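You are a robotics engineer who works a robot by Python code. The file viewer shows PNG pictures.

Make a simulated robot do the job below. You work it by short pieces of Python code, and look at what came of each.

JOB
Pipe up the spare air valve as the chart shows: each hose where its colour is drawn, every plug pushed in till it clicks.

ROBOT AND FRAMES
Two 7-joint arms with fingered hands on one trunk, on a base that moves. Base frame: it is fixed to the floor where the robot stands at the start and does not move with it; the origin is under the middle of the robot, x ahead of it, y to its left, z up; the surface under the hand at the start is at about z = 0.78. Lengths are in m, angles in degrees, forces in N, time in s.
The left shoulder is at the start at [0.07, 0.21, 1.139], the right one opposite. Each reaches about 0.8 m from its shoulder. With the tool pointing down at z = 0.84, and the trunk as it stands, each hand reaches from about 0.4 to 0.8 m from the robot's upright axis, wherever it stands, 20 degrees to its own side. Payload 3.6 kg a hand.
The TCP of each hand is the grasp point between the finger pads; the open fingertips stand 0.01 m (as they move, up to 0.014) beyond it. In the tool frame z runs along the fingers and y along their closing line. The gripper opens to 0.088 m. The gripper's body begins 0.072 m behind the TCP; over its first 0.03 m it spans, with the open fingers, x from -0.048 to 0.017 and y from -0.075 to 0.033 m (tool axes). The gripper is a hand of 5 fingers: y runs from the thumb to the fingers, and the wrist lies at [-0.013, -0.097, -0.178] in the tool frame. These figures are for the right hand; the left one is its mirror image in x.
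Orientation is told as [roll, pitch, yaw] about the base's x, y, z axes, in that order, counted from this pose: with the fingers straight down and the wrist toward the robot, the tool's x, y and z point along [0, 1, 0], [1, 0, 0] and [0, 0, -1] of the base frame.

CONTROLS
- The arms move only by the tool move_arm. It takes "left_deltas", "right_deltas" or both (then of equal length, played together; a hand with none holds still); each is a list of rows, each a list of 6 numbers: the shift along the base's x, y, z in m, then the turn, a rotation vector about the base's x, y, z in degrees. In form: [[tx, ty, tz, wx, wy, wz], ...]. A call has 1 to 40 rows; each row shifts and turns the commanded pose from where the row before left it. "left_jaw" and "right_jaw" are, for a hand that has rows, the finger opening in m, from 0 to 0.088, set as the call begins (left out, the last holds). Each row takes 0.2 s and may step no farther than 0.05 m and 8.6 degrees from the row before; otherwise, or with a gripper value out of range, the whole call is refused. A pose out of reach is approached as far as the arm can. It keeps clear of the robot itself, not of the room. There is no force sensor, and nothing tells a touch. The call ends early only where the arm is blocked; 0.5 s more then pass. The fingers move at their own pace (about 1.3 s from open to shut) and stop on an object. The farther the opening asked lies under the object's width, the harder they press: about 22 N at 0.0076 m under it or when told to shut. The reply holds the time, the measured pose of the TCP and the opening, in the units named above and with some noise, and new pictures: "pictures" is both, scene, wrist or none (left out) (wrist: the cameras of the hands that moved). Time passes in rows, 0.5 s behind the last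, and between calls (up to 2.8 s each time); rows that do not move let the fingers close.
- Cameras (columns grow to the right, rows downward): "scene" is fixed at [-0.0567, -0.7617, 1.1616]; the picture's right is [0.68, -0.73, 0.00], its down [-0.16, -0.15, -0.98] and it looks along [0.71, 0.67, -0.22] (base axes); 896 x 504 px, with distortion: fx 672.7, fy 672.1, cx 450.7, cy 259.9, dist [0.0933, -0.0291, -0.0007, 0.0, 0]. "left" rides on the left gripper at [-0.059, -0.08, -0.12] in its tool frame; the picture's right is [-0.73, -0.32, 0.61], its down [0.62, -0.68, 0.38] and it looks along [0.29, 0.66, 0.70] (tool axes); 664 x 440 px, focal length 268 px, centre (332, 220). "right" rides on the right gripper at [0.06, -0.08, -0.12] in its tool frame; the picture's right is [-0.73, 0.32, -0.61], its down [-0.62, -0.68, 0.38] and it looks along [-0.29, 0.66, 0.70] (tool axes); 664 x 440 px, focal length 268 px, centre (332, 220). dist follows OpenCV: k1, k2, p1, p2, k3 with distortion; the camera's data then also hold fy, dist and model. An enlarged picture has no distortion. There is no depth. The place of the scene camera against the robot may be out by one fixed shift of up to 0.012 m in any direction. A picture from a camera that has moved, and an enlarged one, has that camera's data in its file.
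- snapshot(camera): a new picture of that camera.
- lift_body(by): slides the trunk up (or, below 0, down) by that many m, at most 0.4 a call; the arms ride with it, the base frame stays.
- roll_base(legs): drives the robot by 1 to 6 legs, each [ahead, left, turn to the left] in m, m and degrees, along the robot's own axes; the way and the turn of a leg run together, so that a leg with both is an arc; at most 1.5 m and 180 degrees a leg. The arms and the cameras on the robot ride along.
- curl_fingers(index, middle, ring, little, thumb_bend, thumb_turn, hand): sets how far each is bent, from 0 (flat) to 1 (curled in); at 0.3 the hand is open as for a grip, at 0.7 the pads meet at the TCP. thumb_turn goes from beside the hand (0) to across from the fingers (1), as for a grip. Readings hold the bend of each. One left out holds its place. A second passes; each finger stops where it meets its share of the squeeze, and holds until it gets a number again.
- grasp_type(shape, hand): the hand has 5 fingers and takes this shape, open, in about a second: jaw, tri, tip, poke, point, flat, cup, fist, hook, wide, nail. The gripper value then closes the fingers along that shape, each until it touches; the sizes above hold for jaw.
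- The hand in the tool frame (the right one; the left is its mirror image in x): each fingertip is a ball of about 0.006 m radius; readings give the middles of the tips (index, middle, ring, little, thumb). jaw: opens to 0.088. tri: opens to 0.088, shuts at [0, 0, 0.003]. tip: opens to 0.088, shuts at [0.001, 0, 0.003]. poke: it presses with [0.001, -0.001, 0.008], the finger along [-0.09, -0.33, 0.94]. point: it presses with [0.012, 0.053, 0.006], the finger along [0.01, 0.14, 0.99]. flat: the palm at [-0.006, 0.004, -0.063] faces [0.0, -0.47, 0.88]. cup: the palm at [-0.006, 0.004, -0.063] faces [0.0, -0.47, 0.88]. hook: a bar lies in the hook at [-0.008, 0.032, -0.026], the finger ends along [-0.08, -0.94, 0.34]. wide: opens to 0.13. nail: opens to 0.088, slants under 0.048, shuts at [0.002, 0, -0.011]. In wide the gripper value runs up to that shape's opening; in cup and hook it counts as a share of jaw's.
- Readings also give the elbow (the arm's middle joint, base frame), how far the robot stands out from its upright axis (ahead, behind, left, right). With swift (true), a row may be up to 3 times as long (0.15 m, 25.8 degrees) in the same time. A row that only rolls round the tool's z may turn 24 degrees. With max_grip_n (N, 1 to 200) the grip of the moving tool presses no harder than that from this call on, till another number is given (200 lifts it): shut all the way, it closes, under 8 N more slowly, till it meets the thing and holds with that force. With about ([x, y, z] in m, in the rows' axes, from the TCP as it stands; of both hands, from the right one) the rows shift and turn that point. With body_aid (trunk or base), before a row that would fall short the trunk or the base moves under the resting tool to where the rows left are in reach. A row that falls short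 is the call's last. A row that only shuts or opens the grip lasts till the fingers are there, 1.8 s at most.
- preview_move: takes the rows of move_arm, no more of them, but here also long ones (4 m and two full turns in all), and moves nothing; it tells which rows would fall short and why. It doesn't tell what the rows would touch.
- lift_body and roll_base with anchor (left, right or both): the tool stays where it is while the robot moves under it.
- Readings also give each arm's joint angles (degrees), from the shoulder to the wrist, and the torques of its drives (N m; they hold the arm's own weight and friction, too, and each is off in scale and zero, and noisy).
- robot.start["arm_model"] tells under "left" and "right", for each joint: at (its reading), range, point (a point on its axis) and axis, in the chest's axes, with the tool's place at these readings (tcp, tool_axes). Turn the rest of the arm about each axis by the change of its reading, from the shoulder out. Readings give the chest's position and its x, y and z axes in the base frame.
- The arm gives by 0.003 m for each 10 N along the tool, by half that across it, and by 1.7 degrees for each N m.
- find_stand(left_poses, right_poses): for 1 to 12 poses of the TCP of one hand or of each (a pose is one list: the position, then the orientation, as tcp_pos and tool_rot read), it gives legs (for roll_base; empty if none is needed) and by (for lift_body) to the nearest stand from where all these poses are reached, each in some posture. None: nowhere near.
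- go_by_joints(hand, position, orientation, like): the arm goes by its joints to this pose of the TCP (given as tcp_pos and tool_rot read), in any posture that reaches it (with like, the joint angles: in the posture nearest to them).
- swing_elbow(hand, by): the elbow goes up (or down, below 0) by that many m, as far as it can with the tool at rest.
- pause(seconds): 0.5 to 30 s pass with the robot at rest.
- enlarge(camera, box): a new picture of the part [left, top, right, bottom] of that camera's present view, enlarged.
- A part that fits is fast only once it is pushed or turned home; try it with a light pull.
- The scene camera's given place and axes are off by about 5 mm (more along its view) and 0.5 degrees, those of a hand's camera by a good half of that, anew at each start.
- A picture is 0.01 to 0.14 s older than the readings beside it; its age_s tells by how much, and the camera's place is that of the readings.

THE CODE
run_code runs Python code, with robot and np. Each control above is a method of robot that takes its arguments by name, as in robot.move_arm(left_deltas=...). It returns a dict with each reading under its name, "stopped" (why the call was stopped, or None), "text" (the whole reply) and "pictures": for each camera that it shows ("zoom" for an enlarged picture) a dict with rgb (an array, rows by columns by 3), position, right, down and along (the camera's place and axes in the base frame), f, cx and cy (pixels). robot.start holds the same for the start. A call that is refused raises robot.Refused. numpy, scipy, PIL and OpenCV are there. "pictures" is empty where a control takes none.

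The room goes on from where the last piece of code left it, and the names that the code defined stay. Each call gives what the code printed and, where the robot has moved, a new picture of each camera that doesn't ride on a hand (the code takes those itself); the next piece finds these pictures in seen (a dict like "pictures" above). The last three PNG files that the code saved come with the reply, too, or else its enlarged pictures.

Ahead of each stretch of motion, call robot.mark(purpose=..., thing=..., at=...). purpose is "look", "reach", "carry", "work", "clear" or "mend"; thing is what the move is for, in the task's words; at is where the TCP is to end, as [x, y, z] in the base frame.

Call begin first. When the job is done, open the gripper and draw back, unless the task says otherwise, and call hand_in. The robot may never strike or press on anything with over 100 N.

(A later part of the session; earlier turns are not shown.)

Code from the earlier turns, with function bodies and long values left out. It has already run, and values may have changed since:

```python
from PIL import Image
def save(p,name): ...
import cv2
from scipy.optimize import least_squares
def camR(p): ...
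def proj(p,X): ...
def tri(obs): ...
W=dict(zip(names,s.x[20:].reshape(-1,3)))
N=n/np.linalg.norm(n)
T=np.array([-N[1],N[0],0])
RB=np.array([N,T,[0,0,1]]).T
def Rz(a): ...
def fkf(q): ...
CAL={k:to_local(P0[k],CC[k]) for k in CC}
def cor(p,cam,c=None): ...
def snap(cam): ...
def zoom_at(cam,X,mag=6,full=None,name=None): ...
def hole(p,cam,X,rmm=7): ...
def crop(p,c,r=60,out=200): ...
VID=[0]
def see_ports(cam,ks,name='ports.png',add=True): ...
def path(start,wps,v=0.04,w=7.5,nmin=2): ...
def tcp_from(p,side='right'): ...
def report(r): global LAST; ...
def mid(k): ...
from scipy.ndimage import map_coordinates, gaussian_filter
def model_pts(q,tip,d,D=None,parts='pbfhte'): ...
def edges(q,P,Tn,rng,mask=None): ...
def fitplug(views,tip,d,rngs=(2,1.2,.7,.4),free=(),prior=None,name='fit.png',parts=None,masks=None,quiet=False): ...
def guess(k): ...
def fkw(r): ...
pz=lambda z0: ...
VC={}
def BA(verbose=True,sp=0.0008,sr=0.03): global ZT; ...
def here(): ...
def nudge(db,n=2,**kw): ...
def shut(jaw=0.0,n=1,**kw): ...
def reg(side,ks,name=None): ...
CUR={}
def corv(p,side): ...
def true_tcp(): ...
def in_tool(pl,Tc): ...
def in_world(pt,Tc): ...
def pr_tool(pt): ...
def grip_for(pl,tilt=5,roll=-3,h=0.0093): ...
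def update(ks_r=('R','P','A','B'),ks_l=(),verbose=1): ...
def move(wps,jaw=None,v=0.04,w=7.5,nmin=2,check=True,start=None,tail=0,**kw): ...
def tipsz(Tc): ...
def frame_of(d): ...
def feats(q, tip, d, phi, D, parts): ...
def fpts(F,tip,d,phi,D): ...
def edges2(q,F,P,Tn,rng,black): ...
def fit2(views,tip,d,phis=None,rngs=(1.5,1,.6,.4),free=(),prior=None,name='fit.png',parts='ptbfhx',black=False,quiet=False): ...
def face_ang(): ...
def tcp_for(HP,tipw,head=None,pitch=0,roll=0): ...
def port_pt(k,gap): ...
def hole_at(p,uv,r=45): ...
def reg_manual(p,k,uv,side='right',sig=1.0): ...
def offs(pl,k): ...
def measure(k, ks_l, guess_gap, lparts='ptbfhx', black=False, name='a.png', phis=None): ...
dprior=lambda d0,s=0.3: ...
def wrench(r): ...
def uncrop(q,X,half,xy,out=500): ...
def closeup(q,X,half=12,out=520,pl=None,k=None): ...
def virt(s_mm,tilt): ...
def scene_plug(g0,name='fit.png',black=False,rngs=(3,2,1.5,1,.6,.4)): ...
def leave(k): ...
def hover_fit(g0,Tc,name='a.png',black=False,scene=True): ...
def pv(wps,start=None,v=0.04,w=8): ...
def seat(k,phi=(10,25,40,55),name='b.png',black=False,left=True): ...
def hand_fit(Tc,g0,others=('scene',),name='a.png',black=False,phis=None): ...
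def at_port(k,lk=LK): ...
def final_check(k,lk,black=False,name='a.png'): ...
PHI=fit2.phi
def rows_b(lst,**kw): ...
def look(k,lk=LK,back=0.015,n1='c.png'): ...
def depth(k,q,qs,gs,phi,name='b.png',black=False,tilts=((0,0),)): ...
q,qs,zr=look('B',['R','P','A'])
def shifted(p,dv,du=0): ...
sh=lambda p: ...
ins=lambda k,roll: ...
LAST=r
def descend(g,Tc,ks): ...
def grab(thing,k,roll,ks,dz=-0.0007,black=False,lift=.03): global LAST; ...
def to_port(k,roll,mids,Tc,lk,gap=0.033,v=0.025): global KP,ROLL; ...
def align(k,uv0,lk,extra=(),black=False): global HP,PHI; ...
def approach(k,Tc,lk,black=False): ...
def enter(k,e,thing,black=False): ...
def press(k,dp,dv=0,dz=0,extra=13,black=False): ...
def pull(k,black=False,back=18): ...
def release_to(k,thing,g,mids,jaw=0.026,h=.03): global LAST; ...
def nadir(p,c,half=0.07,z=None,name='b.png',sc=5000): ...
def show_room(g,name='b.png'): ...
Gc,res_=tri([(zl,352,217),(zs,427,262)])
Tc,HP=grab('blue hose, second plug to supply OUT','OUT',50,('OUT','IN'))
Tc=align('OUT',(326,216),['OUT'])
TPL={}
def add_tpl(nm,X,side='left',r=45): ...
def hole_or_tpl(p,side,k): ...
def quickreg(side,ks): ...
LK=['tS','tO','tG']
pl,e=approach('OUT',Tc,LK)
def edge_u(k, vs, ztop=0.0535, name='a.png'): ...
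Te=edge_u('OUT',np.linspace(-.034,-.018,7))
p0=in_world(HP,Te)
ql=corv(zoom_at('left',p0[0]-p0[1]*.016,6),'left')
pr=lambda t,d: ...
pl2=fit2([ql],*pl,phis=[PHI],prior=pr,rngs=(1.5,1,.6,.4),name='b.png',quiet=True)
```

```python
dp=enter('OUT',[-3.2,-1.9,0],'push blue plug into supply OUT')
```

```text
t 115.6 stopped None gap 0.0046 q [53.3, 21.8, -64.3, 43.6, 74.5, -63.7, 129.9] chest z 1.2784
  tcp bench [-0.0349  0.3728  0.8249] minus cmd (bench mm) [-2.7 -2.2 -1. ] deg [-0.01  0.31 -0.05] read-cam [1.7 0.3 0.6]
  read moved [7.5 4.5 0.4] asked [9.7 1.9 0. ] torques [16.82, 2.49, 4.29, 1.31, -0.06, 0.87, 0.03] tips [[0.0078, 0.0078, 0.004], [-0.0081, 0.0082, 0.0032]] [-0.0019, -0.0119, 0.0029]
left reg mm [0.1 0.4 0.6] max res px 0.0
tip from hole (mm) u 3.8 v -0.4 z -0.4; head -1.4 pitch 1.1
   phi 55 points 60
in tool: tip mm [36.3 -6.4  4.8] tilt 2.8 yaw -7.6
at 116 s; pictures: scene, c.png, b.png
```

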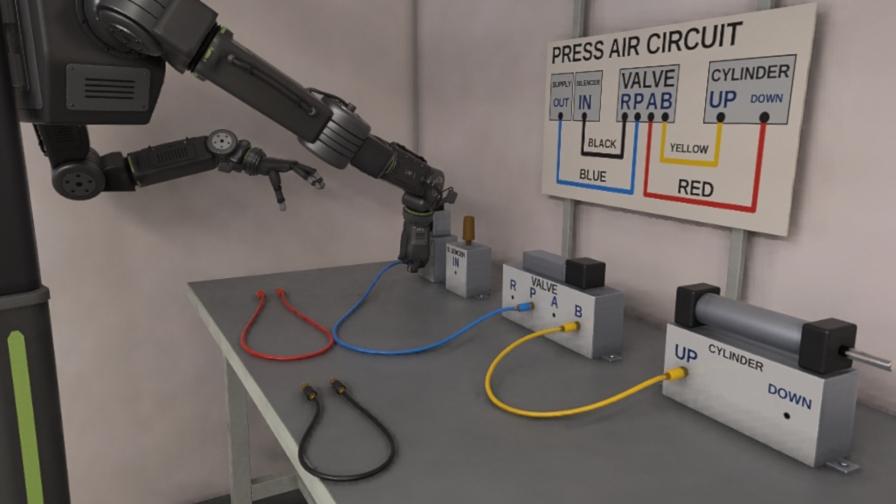

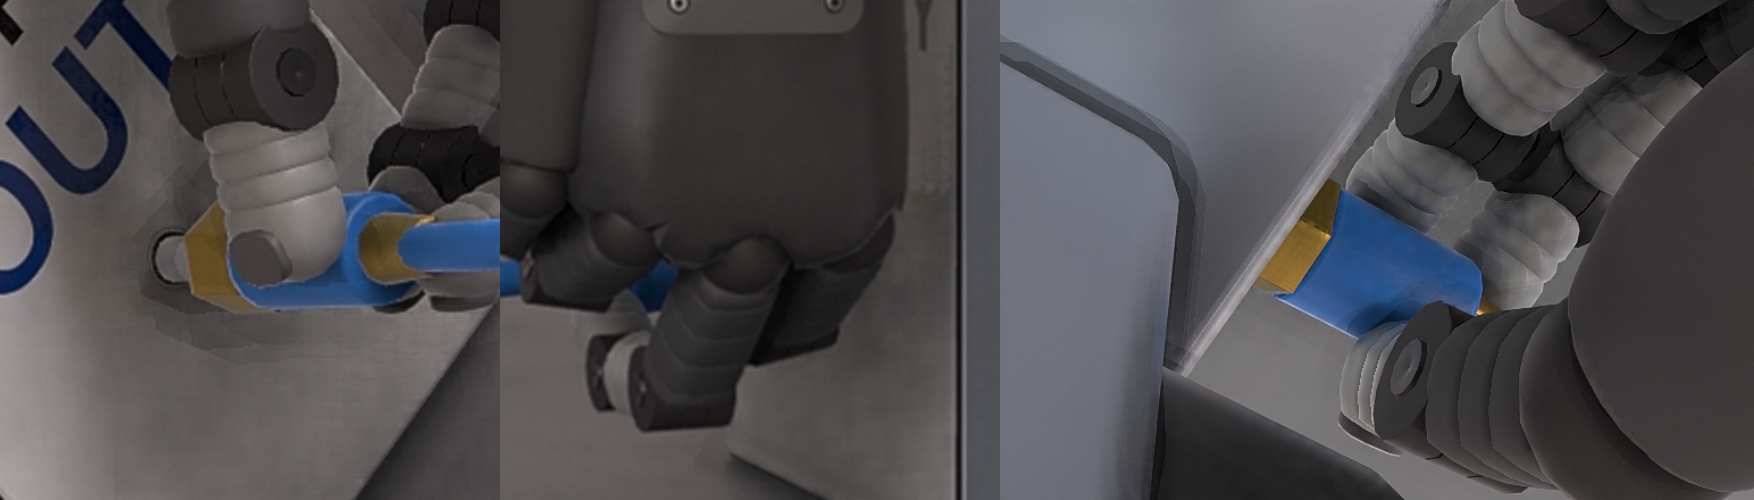

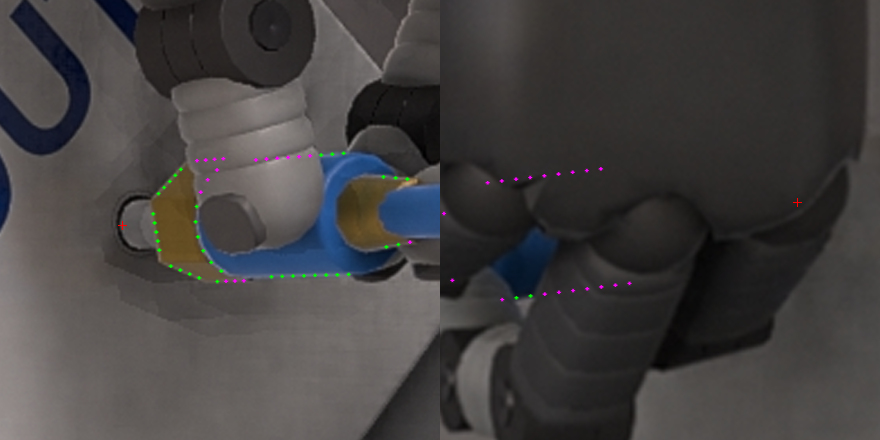

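```python
dp,Hq=press('OUT',dp,-0.5,0.3,extra=12.5); a=zoom_at('left',W['OUT']+[0,0,.08]-T*.03,3,name='d.png')
```

```text
t 117.8 stopped None gap 0.0049 q [57.6, 13.1, -62.0, 23.3, 77.1, -63.6, 117.8] chest z 1.2782
  tcp bench [-0.0195  0.3716  0.8244] minus cmd (bench mm) [-10.1  -3.6  -1.8] deg [0.08 0.96 0.13] read-cam [1.9 0.7 0. ]
  read moved [15.4 -0.7 -1.1] asked [22.7  0.1  0.3] torques [30.32, 8.31, 5.31, 0.71, -1.18, 6.81, 0.67] tips [[0.0059, 0.0081, 0.0042], [-0.0118, 0.0104, 0.0041]] [-0.0099, -0.0088, 0.0022]
left reg mm [ 0.3 -0.2  0.4] max res px 0.1
tip from hole (mm) u 7.6 v 0.3 z 0.5; head -0.5 pitch 2.7
   phi 52 points 62
in tool: tip mm [24.5 -7.4  3.8] tilt 2.1 yaw -9.8
at 118 s; pictures: scene, c.png, b.png, d.png
```

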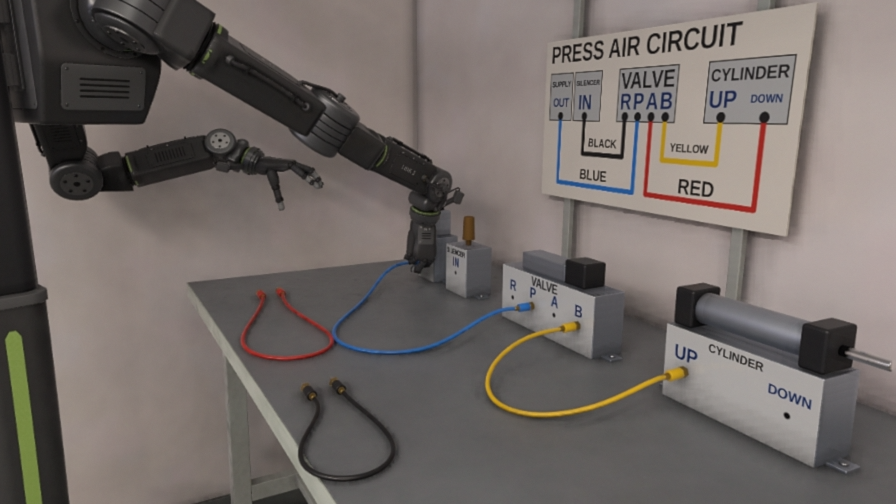

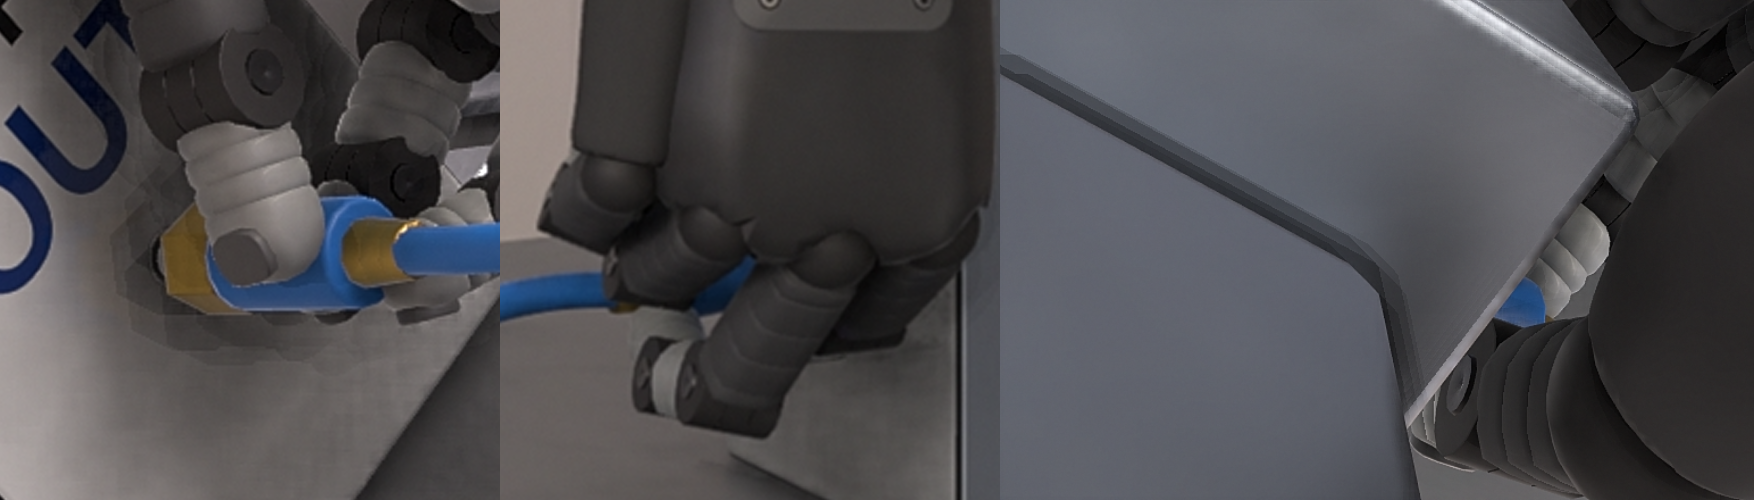

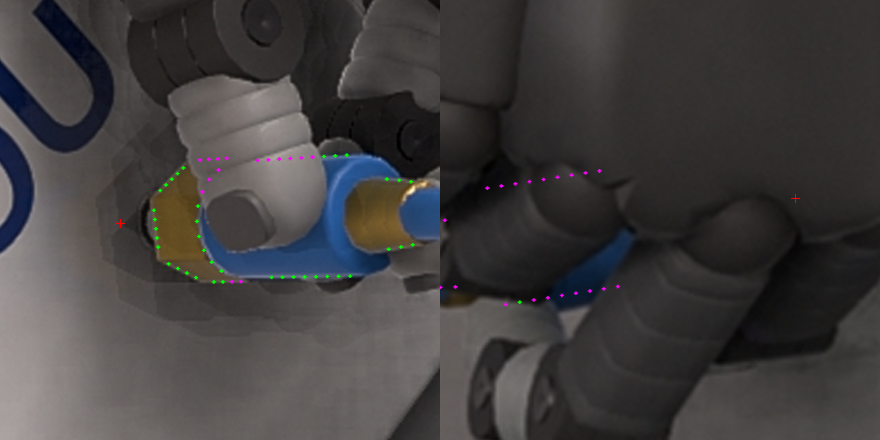

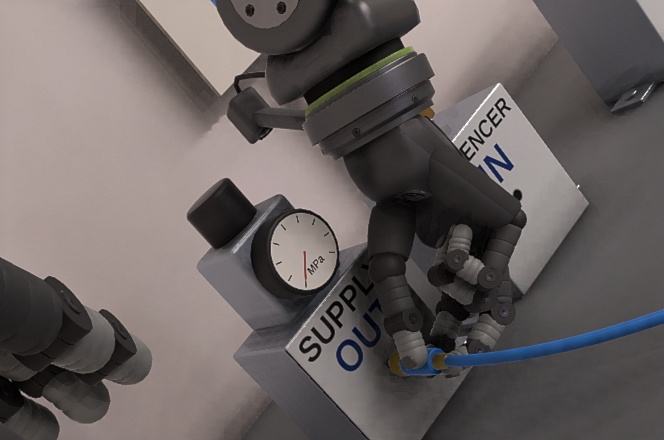

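```python
def force(r,free):
    qj=np.array(r['right_joint angles']); p,Rm,pts,axs=fkf(qj); Cx=RB.T@np.array(r['chest axes']).T
    J=np.hstack([np.cross(axs,p-pts)@Cx.T,axs@Cx.T]); dt=np.array(r['right_joint torques'])-free; sg=np.array([1,1,.6,.6,.25,.25,.12])
    F=np.linalg.lstsq(J[:,:3]/sg[:,None],dt/sg,rcond=None)[0]; print('force only',np.round(F,1),'res',np.round(dt-J[:,:3]@F,2))
    A=np.vstack([J/sg[:,None],np.hstack([np.zeros((3,3)),np.eye(3)/1.0])]); F6=np.linalg.lstsq(A,np.r_[dt/sg,0,0,0],rcond=None)[0]; print('with moment',np.round(F6,2))
force(LAST,np.array([14.5, 2.55, 3.97, 2.07, 0.18, 0.16, -0.04]))
Th=here(); print('tcp from port',np.round((Th[0]-W['OUT'])@RB*1000,1))
for nm,pt in [('knuckle',[.02,.03,-.062]),('palm',[.017,-.03,-.08]),('palm2',[.017,0,-.075]),('thumb mcp',[.011,-.03,-.045]),('index pip',[.017,.037,-.028])]: print(nm,np.round((Th[0]+Th[1]@pt-W['OUT'])@RB*1000))
Image.fromarray(np.hstack([closeup(q,W['OUT'],14,pl=None,k='OUT'),closeup(q,W['OUT'],14)])).save('a.png')
a=zoom_at('left',W['OUT']+[0,0,.06]-T*.03,6,name='b.png'); save(snap('right'),'c.png')
```

```text
force only [34.1  3.1 -2.1] res [ 1.87 -1.16 -1.91 -0.44 -0.12  0.07 -0.19]
with moment [36.63  4.85 -2.77 -0.55  0.26  0.32]
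tcp from port [-17.9  -3.7  -1.5]
knuckle [ -6. -74.  10.]
palm [ -2. -53.  69.]
palm2 [ -6. -66.  42.]
thumb mcp [ -6. -24.  49.]
index pip [ -8. -50. -16.]
code52:2: RuntimeWarning: invalid value encountered in divide
  sc=q['f']/((X-q['position'])@q['along'])/1000; c=proj(q,X); im=crop(q,c,sc*half,out).astype(float); lo,hi=np.percentile(im,[.3,99]); im=np.clip((im-lo)/(hi-lo)*255,0,255).astype(np.uint8).copy(); kk=out/2/(sc*half)
code52:2: RuntimeWarning: invalid value encountered in cast
  sc=q['f']/((X-q['position'])@q['along'])/1000; c=proj(q,X); im=crop(q,c,sc*half,out).astype(float); lo,hi=np.percentile(im,[.3,99]); im=np.clip((im-lo)/(hi-lo)*255,0,255).astype(np.uint8).copy(); kk=out/2/(sc*half)
at 118 s; pictures: a.png, b.png, c.png
```

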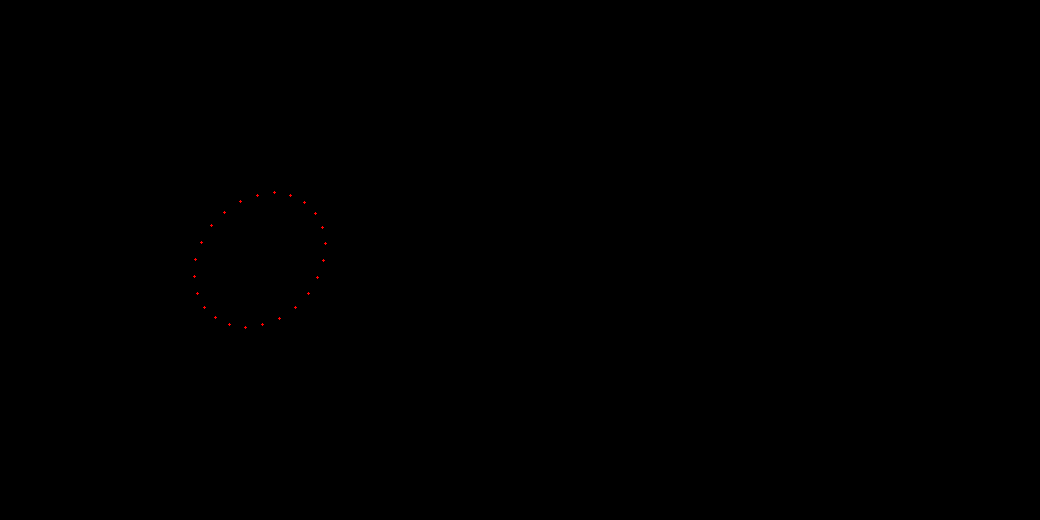

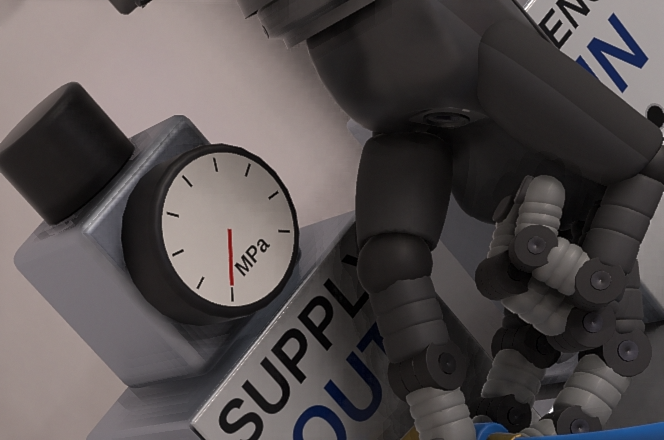

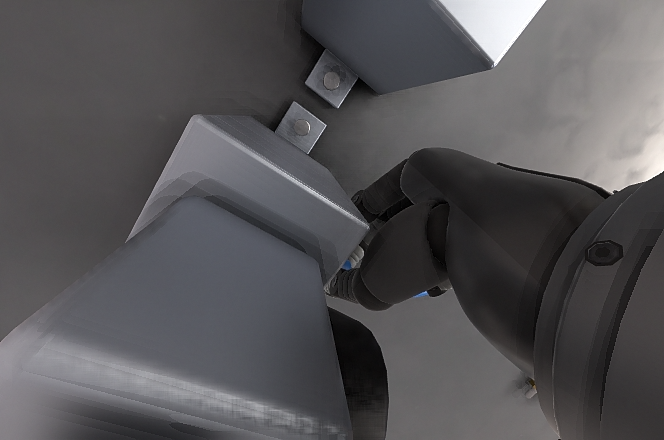

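```python
q,qs,zr=look('OUT',LK); pl,dp=depth('OUT',q,qs,[6,8],[52],tilts=((0,0),(3,2),(-3,2)))
X=port_pt('OUT',.018)
Image.fromarray(np.hstack([closeup(q,W['OUT'],12,pl=pl,k='OUT'),closeup(q,W['OUT'],12),closeup(qs,port_pt('OUT',.04),25)])).save('a.png')
```

```text
left reg mm [ 0.3 -0.2  0.4] max res px 0.1
tip from hole (mm) u 7.6 v 0.4 z 0.5; head -0.2 pitch 2.7
   phi 52 points 62
at 118 s; pictures: c.png, b.png, a.png
```

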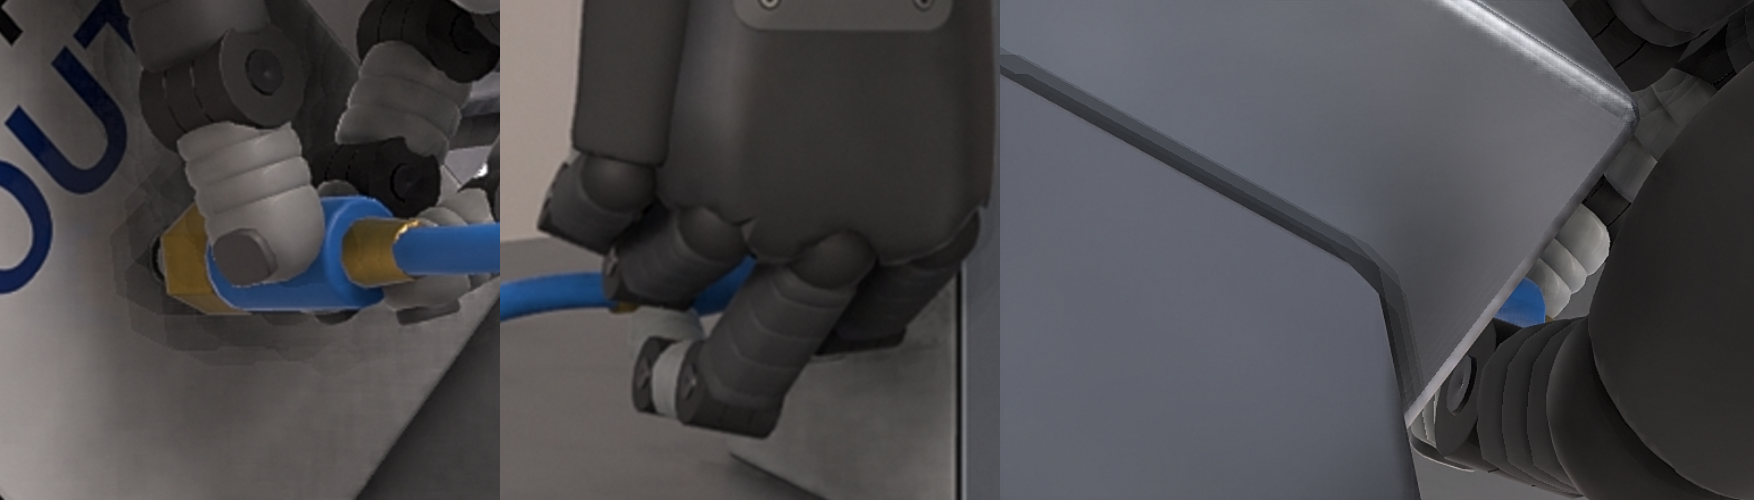

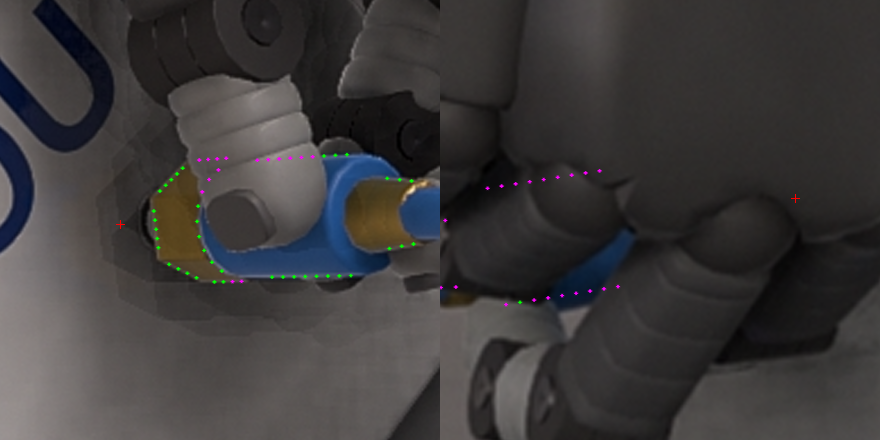

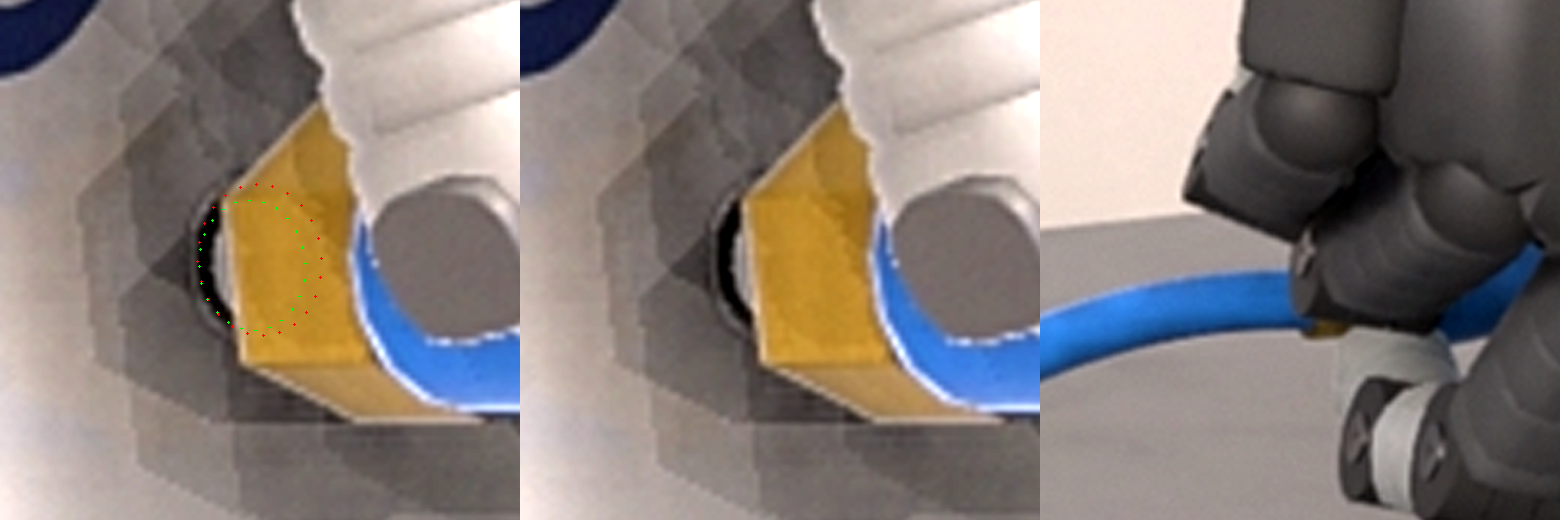

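```python
r=rows_b([[-2,0.7,1],[-2,0.8,1],[0,0,0],[2,0,0],[1.5,0,0],[0,0,0]]); force(LAST,np.array([14.5, 2.55, 3.97, 2.07, 0.18, 0.16, -0.04]))
q,qs,zr=look('OUT',LK); pl,dp=depth('OUT',q,qs,[8,10,12,14],[52]); pr_tool(in_tool(pl,here()))
Image.fromarray(np.hstack([closeup(q,W['OUT'],12,pl=pl,k='OUT'),closeup(q,W['OUT'],12)])).save('a.png')
```

```text
t 119.4 stopped None gap 0.0048 q [57.4, 13.6, -62.1, 24.8, 76.8, -63.9, 119.0] chest z 1.2791
  tcp bench [-0.0189  0.3725  0.826 ] minus cmd (bench mm) [-9.  -4.2 -2.2] deg [-0.08  1.03 -0.11] read-cam [1.  1.1 0.3]
  read moved [-0.3  1.   1.9] asked [-0.5  1.5  2. ] torques [30.88, 6.04, 5.81, 1.74, -0.68, 6.56, 0.58] tips [[0.0059, 0.0096, 0.0037], [-0.0119, 0.0114, 0.0038]] [-0.0081, -0.0084, 0.0011]
force only [31.9  5.5 -0.2] res [ 2.02 -1.23 -1.94 -0.54 -0.09  0.05 -0.17]
with moment [34.81  7.41 -1.08 -0.56  0.35  0.34]
left reg mm [-0.5  1.7 -0.1] max res px 0.2
tip from hole (mm) u 7.2 v 0.4 z 0.5; head -1.3 pitch 1.7
   phi 51 points 62
in tool: tip mm [24.4 -5.5  4.2] tilt 2.2 yaw -8.7
at 119 s; pictures: scene, c.png, b.png, a.png
```

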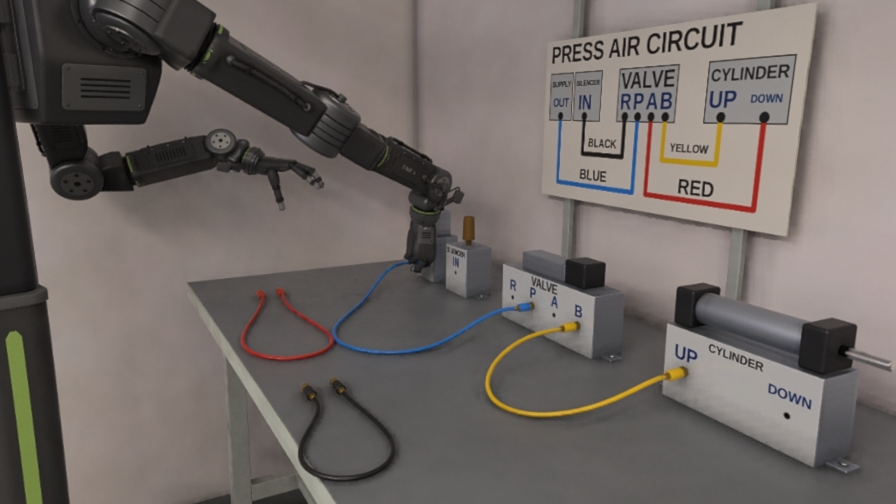

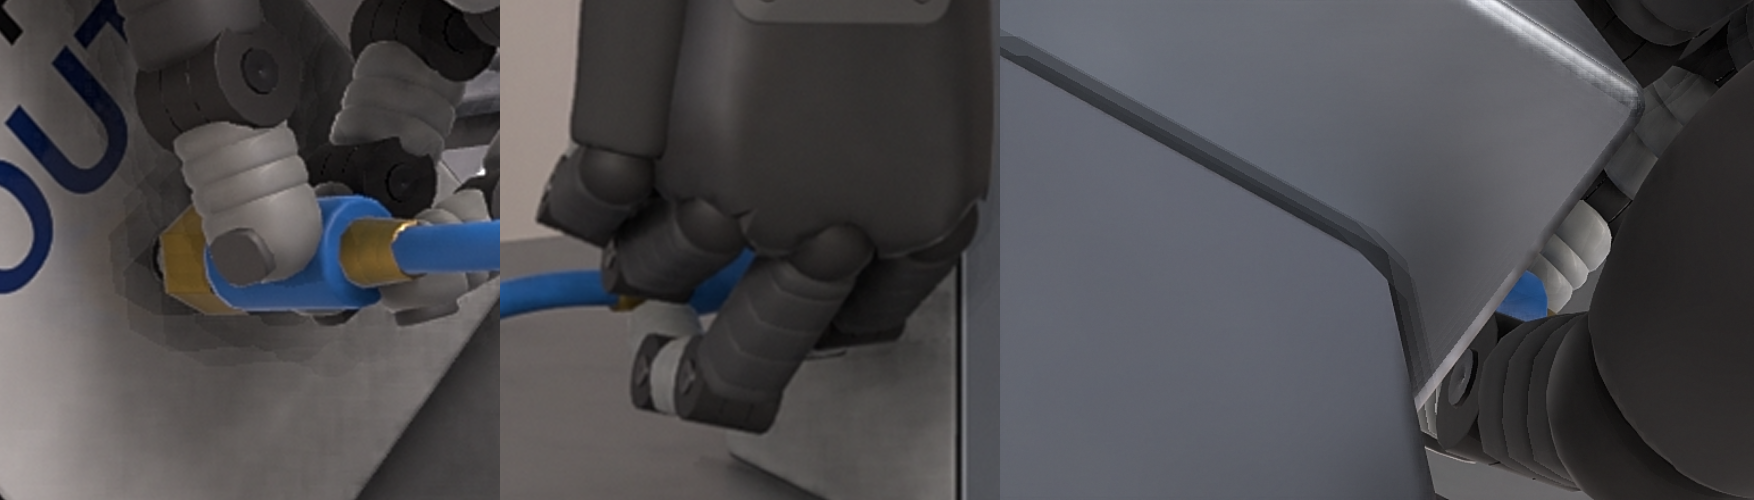

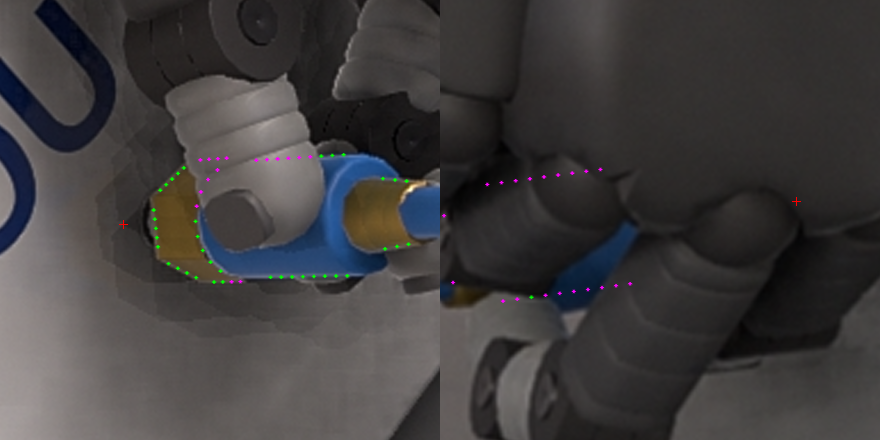

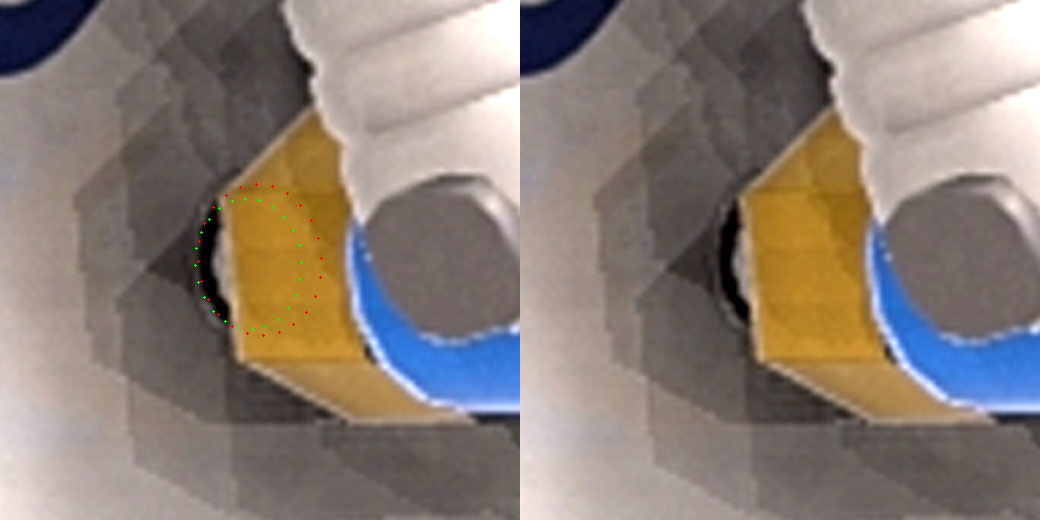

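```python
X=port_pt('OUT',.04)
zl=corv(zoom_at('left',X,6),'left'); zs=cor(zoom_at('scene',X,6),'scene')
Image.fromarray(np.hstack([closeup(zl,X,16,600),closeup(zs,X,16,600)])).save('a.png')
```

```text
at 119 s; pictures: a.png
```

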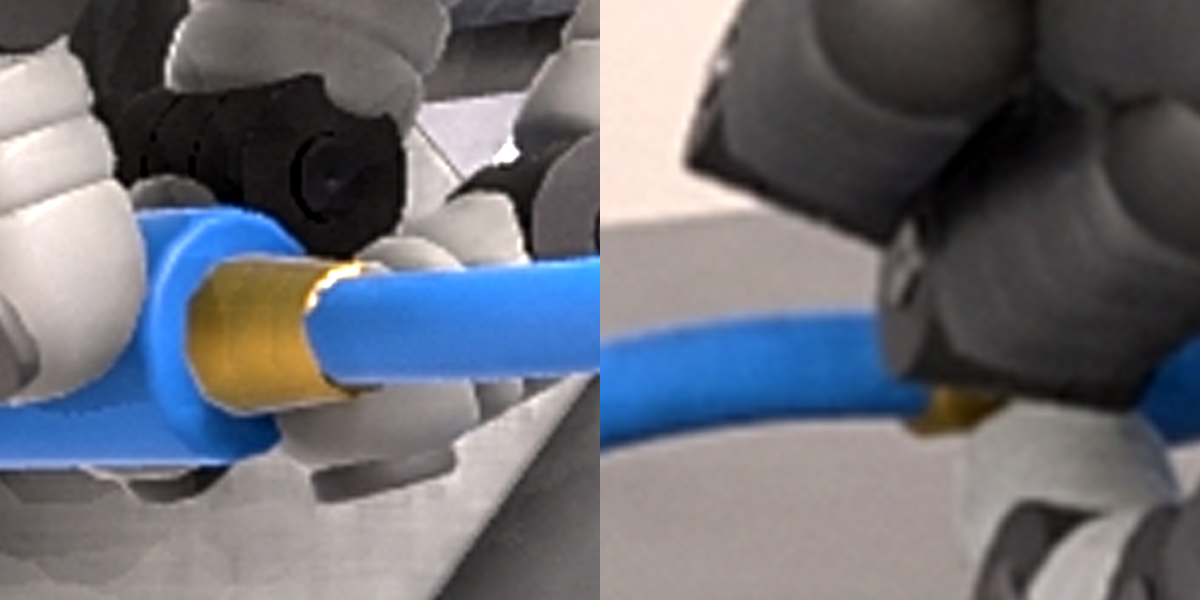

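```python
E_,res_=tri([(zl,*uncrop(zl,X,16,(352,328),600)),(zs,*uncrop(zs,X,16,(305,368),600))]); print((E_-W['OUT'])@RB*1000,res_)
ax=RB@Rz(face_ang())@np.array([1.,0,0]); d0=(W['OUT']-E_)/np.linalg.norm(W['OUT']-E_)
pr=lambda t,d: list((t-d*.0496-E_)/.0003)
pl=fit2([q],E_+d0*.0496,d0,phis=[52],prior=pr,parts='bfhx',rngs=(1,.6,.4),name='b.png'); offs(pl,'OUT'); pr_tool(in_tool(pl,here()))
Image.fromarray(np.hstack([closeup(q,W['OUT'],12,pl=pl,k='OUT'),closeup(q,W['OUT'],12)])).save('a.png')
```

```text
[-40.2526  -1.2526  -3.4232] [0. 0.]
tip [0.0091 0.376  0.8259] head 0.8 pitch 3.7 phi 52 score 0.39 {} sd [0.18 0.22 0.14 0.27 0.25]
tip from hole (mm) u 9.5 v -0.3 z -0.0; head 0.7 pitch 3.7
in tool: tip mm [26.9 -5.   4.2] tilt 2.6 yaw -11.5
at 119 s; pictures: b.png, a.png
```

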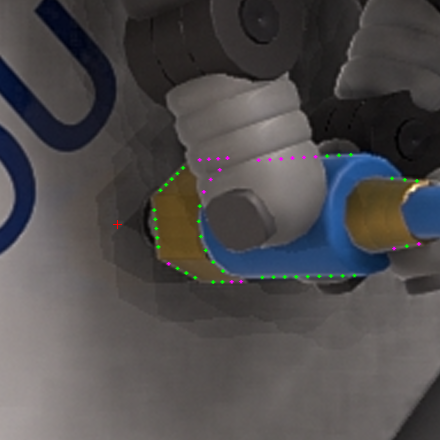

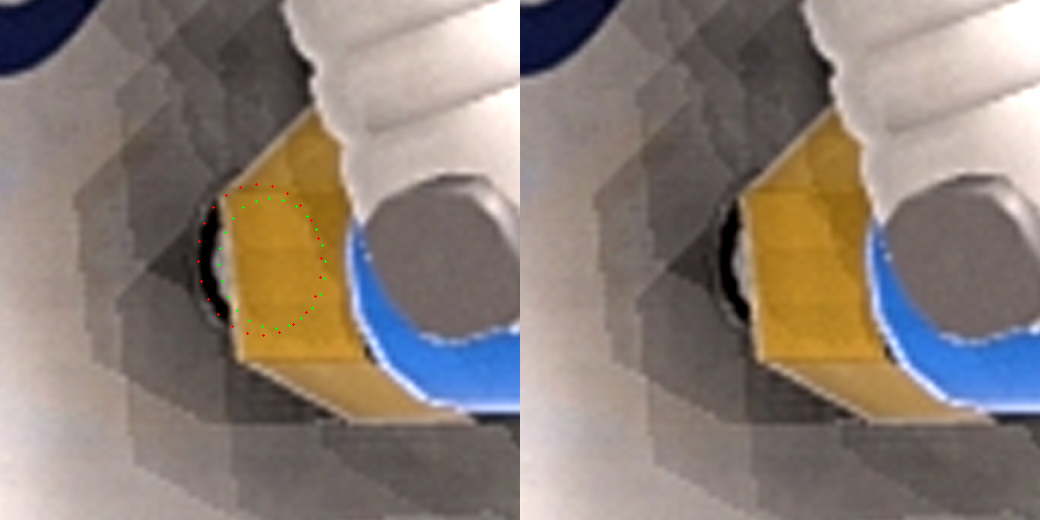

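```python
r=rows_b([[-4,0.3,1],[-4,0.3,1],[0,0,1],[2.5,0,0],[2.5,0,0],[2,0,0],[0,0,0]]); force(LAST,np.array([14.5, 2.55, 3.97, 2.07, 0.18, 0.16, -0.04]))
q,qs,zr=look('OUT',LK); pl,dp=depth('OUT',q,qs,[8,10,12,14],[52]); pr_tool(in_tool(pl,here()))
X=port_pt('OUT',.04); zl=corv(zoom_at('left',X,6),'left'); zs=cor(zoom_at('scene',X,6),'scene')
Image.fromarray(np.hstack([closeup(q,W['OUT'],12,600),closeup(zl,X,16,600),closeup(zs,X,16,600)])).save('a.png')
```

```text
t 121.1 stopped None gap 0.0043 q [57.0, 15.1, -62.2, 28.4, 76.0, -64.2, 121.1] chest z 1.2779
  tcp bench [-0.0164  0.3728  0.8286] minus cmd (bench mm) [-5.5 -4.4 -2.6] deg [-0.02  0.78 -0.08] read-cam [0.9 2.1 1. ]
  read moved [2.  1.2 3.3] asked [-1.   0.6  3. ] torques [26.41, 4.43, 5.33, 1.51, -0.41, 4.08, 0.24] tips [[0.0058, 0.0112, 0.0048], [-0.0119, 0.0114, 0.0038]] [-0.0071, -0.0079, 0.0013]
force only [19.3  2.8  2.4] res [ 1.96 -1.24 -1.57 -0.74 -0.07  0.05 -0.19]
with moment [23.11  4.78  0.88 -0.45  0.52  0.43]
left reg mm [-2.   1.7  0. ] max res px 0.4
tip from hole (mm) u 13.8 v -0.6 z -0.3; head -1.5 pitch -0.9
   phi 50 points 61
in tool: tip mm [29.4 -1.7  5.4] tilt 3.7 yaw -6.3
at 121 s; pictures: scene, c.png, b.png, a.png
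```

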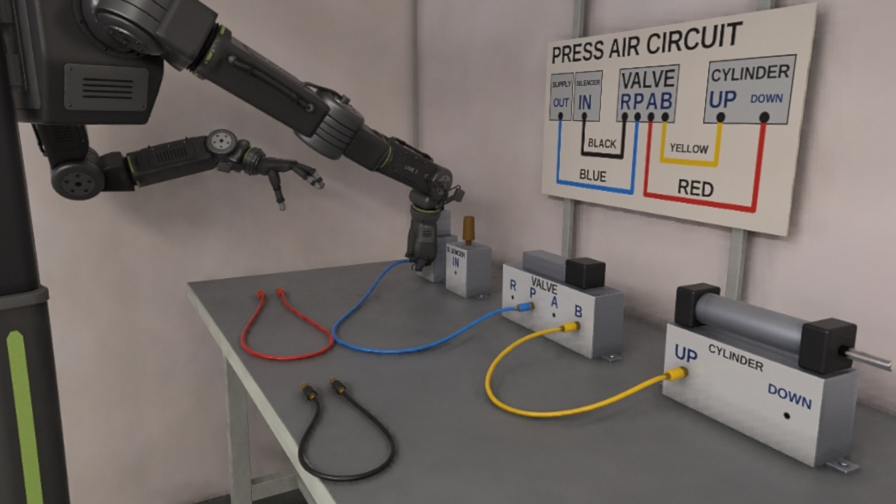

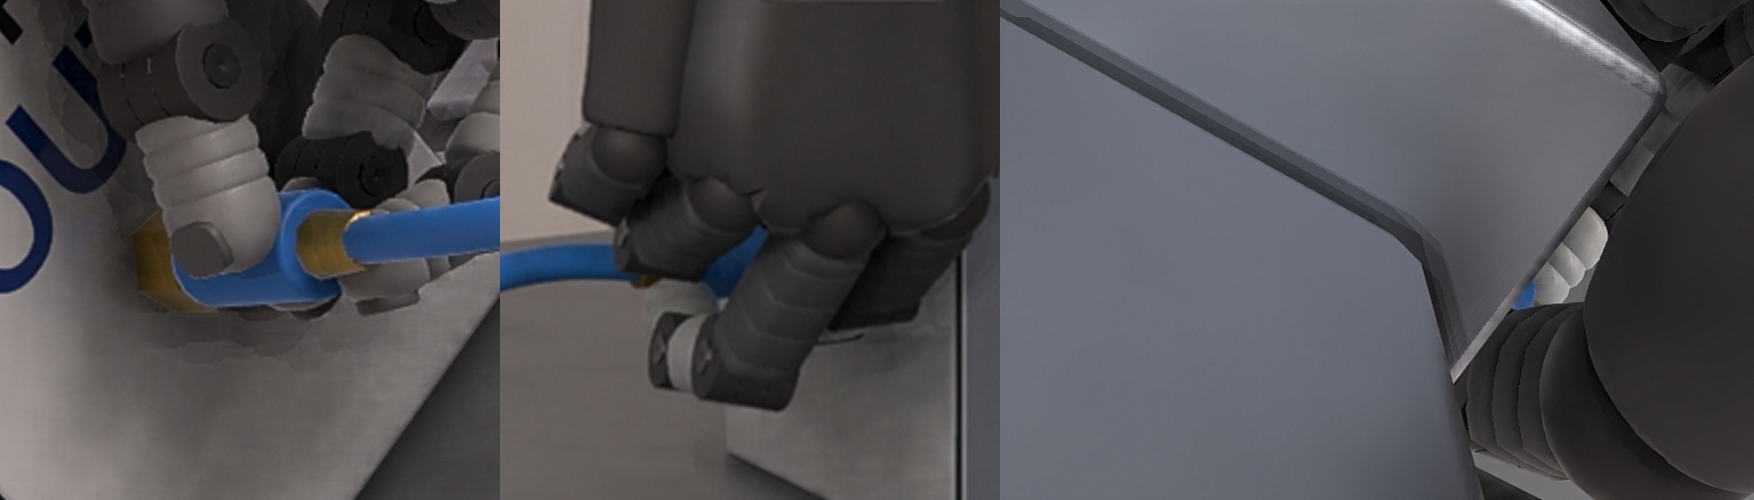

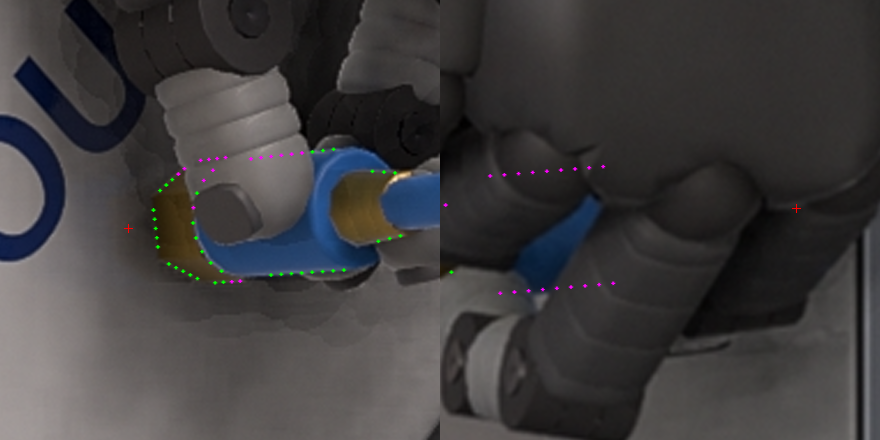

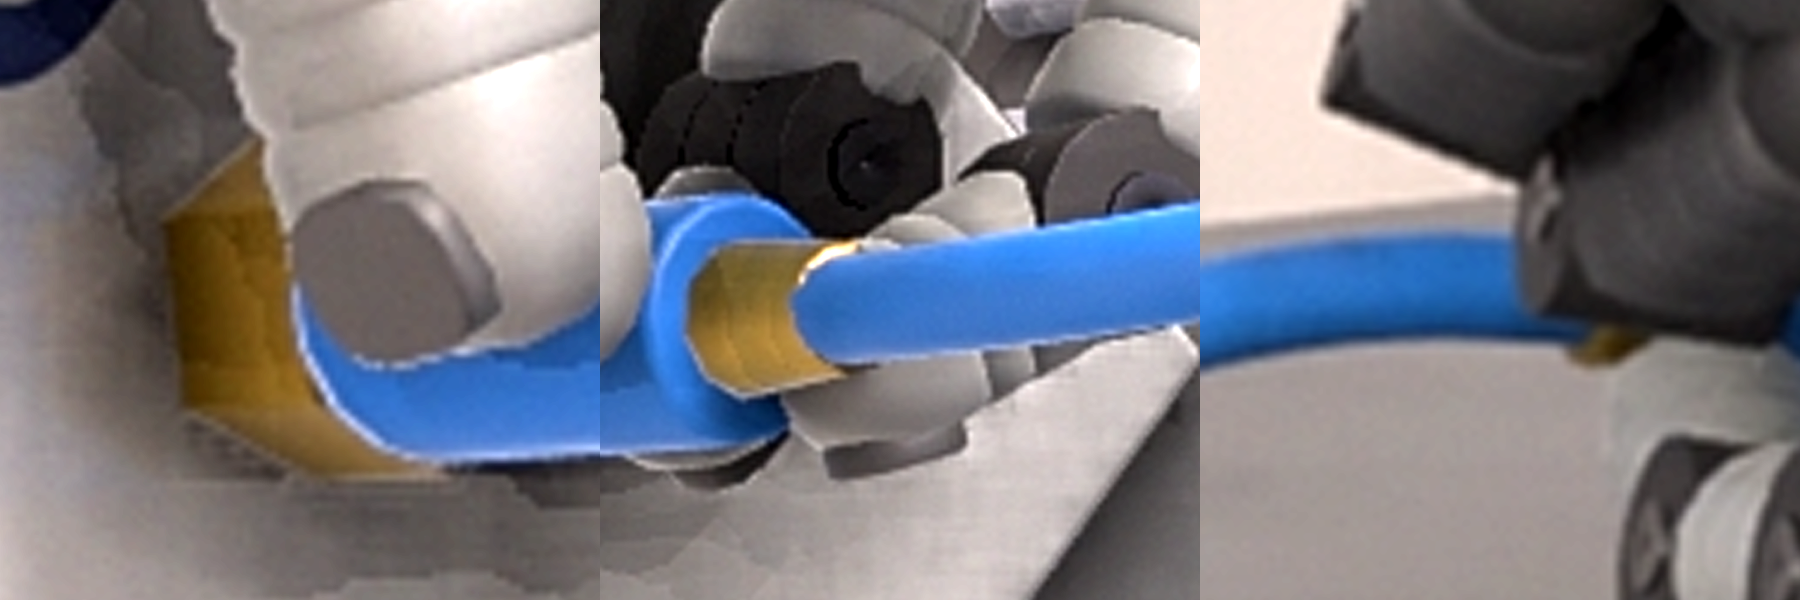

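```python
E_,res_=tri([(zl,*uncrop(zl,X,16,(243,310),600)),(zs,*uncrop(zs,X,16,(375,299),600))]); print('ferrule end',(E_-W['OUT'])@RB*1000,res_)
r=rows_b([[-4,-0.6,-0.4]]*4); force(LAST,np.array([14.2, 2.55, 3.97, 2.07, 0.18, 0.16, -0.04]))
q,qs,zr=look('OUT',LK); pl,dp=depth('OUT',q,qs,[11,13,14],[52]); pr_tool(in_tool(pl,here()))
```

```text
ferrule end [-35.535   -0.0516  -0.3413] [0.0001 0.0001]
t 122.5 stopped None gap 0.0011 q [53.9, 20.7, -62.8, 40.9, 74.1, -64.1, 128.3] chest z 1.2781
  tcp bench [-0.0256  0.371   0.8263] minus cmd (bench mm) [ 1.3 -3.8 -3.3] deg [ 0.03  0.33 -0.38] read-cam [0.4 0.  1.5]
  read moved [-9.  -4.  -1.8] asked [-16.   -2.4  -1.6] torques [15.06, 0.85, 3.7, 2.41, 0.43, -0.25, -0.31] tips [[0.0132, 0.0086, 0.0034], [-0.0051, 0.0075, 0.0034]] [0.0003, -0.0102, 0.0036]
force only [-3.1  0.1  2.4] res [ 0.85 -0.76 -0.31 -0.45 -0.14  0.   -0.17]
with moment [-0.01  1.45  1.05 -0.23  0.43  0.37]
left reg mm [-0.4  0.3 -0.1] max res px 0.3
tip from hole (mm) u 13.1 v -0.1 z -0.2; head -0.5 pitch -1.0
   phi 50 points 65
in tool: tip mm [36.9 -6.6  8.2] tilt 5.0 yaw -6.5
at 123 s; pictures: scene, c.png, b.png
```

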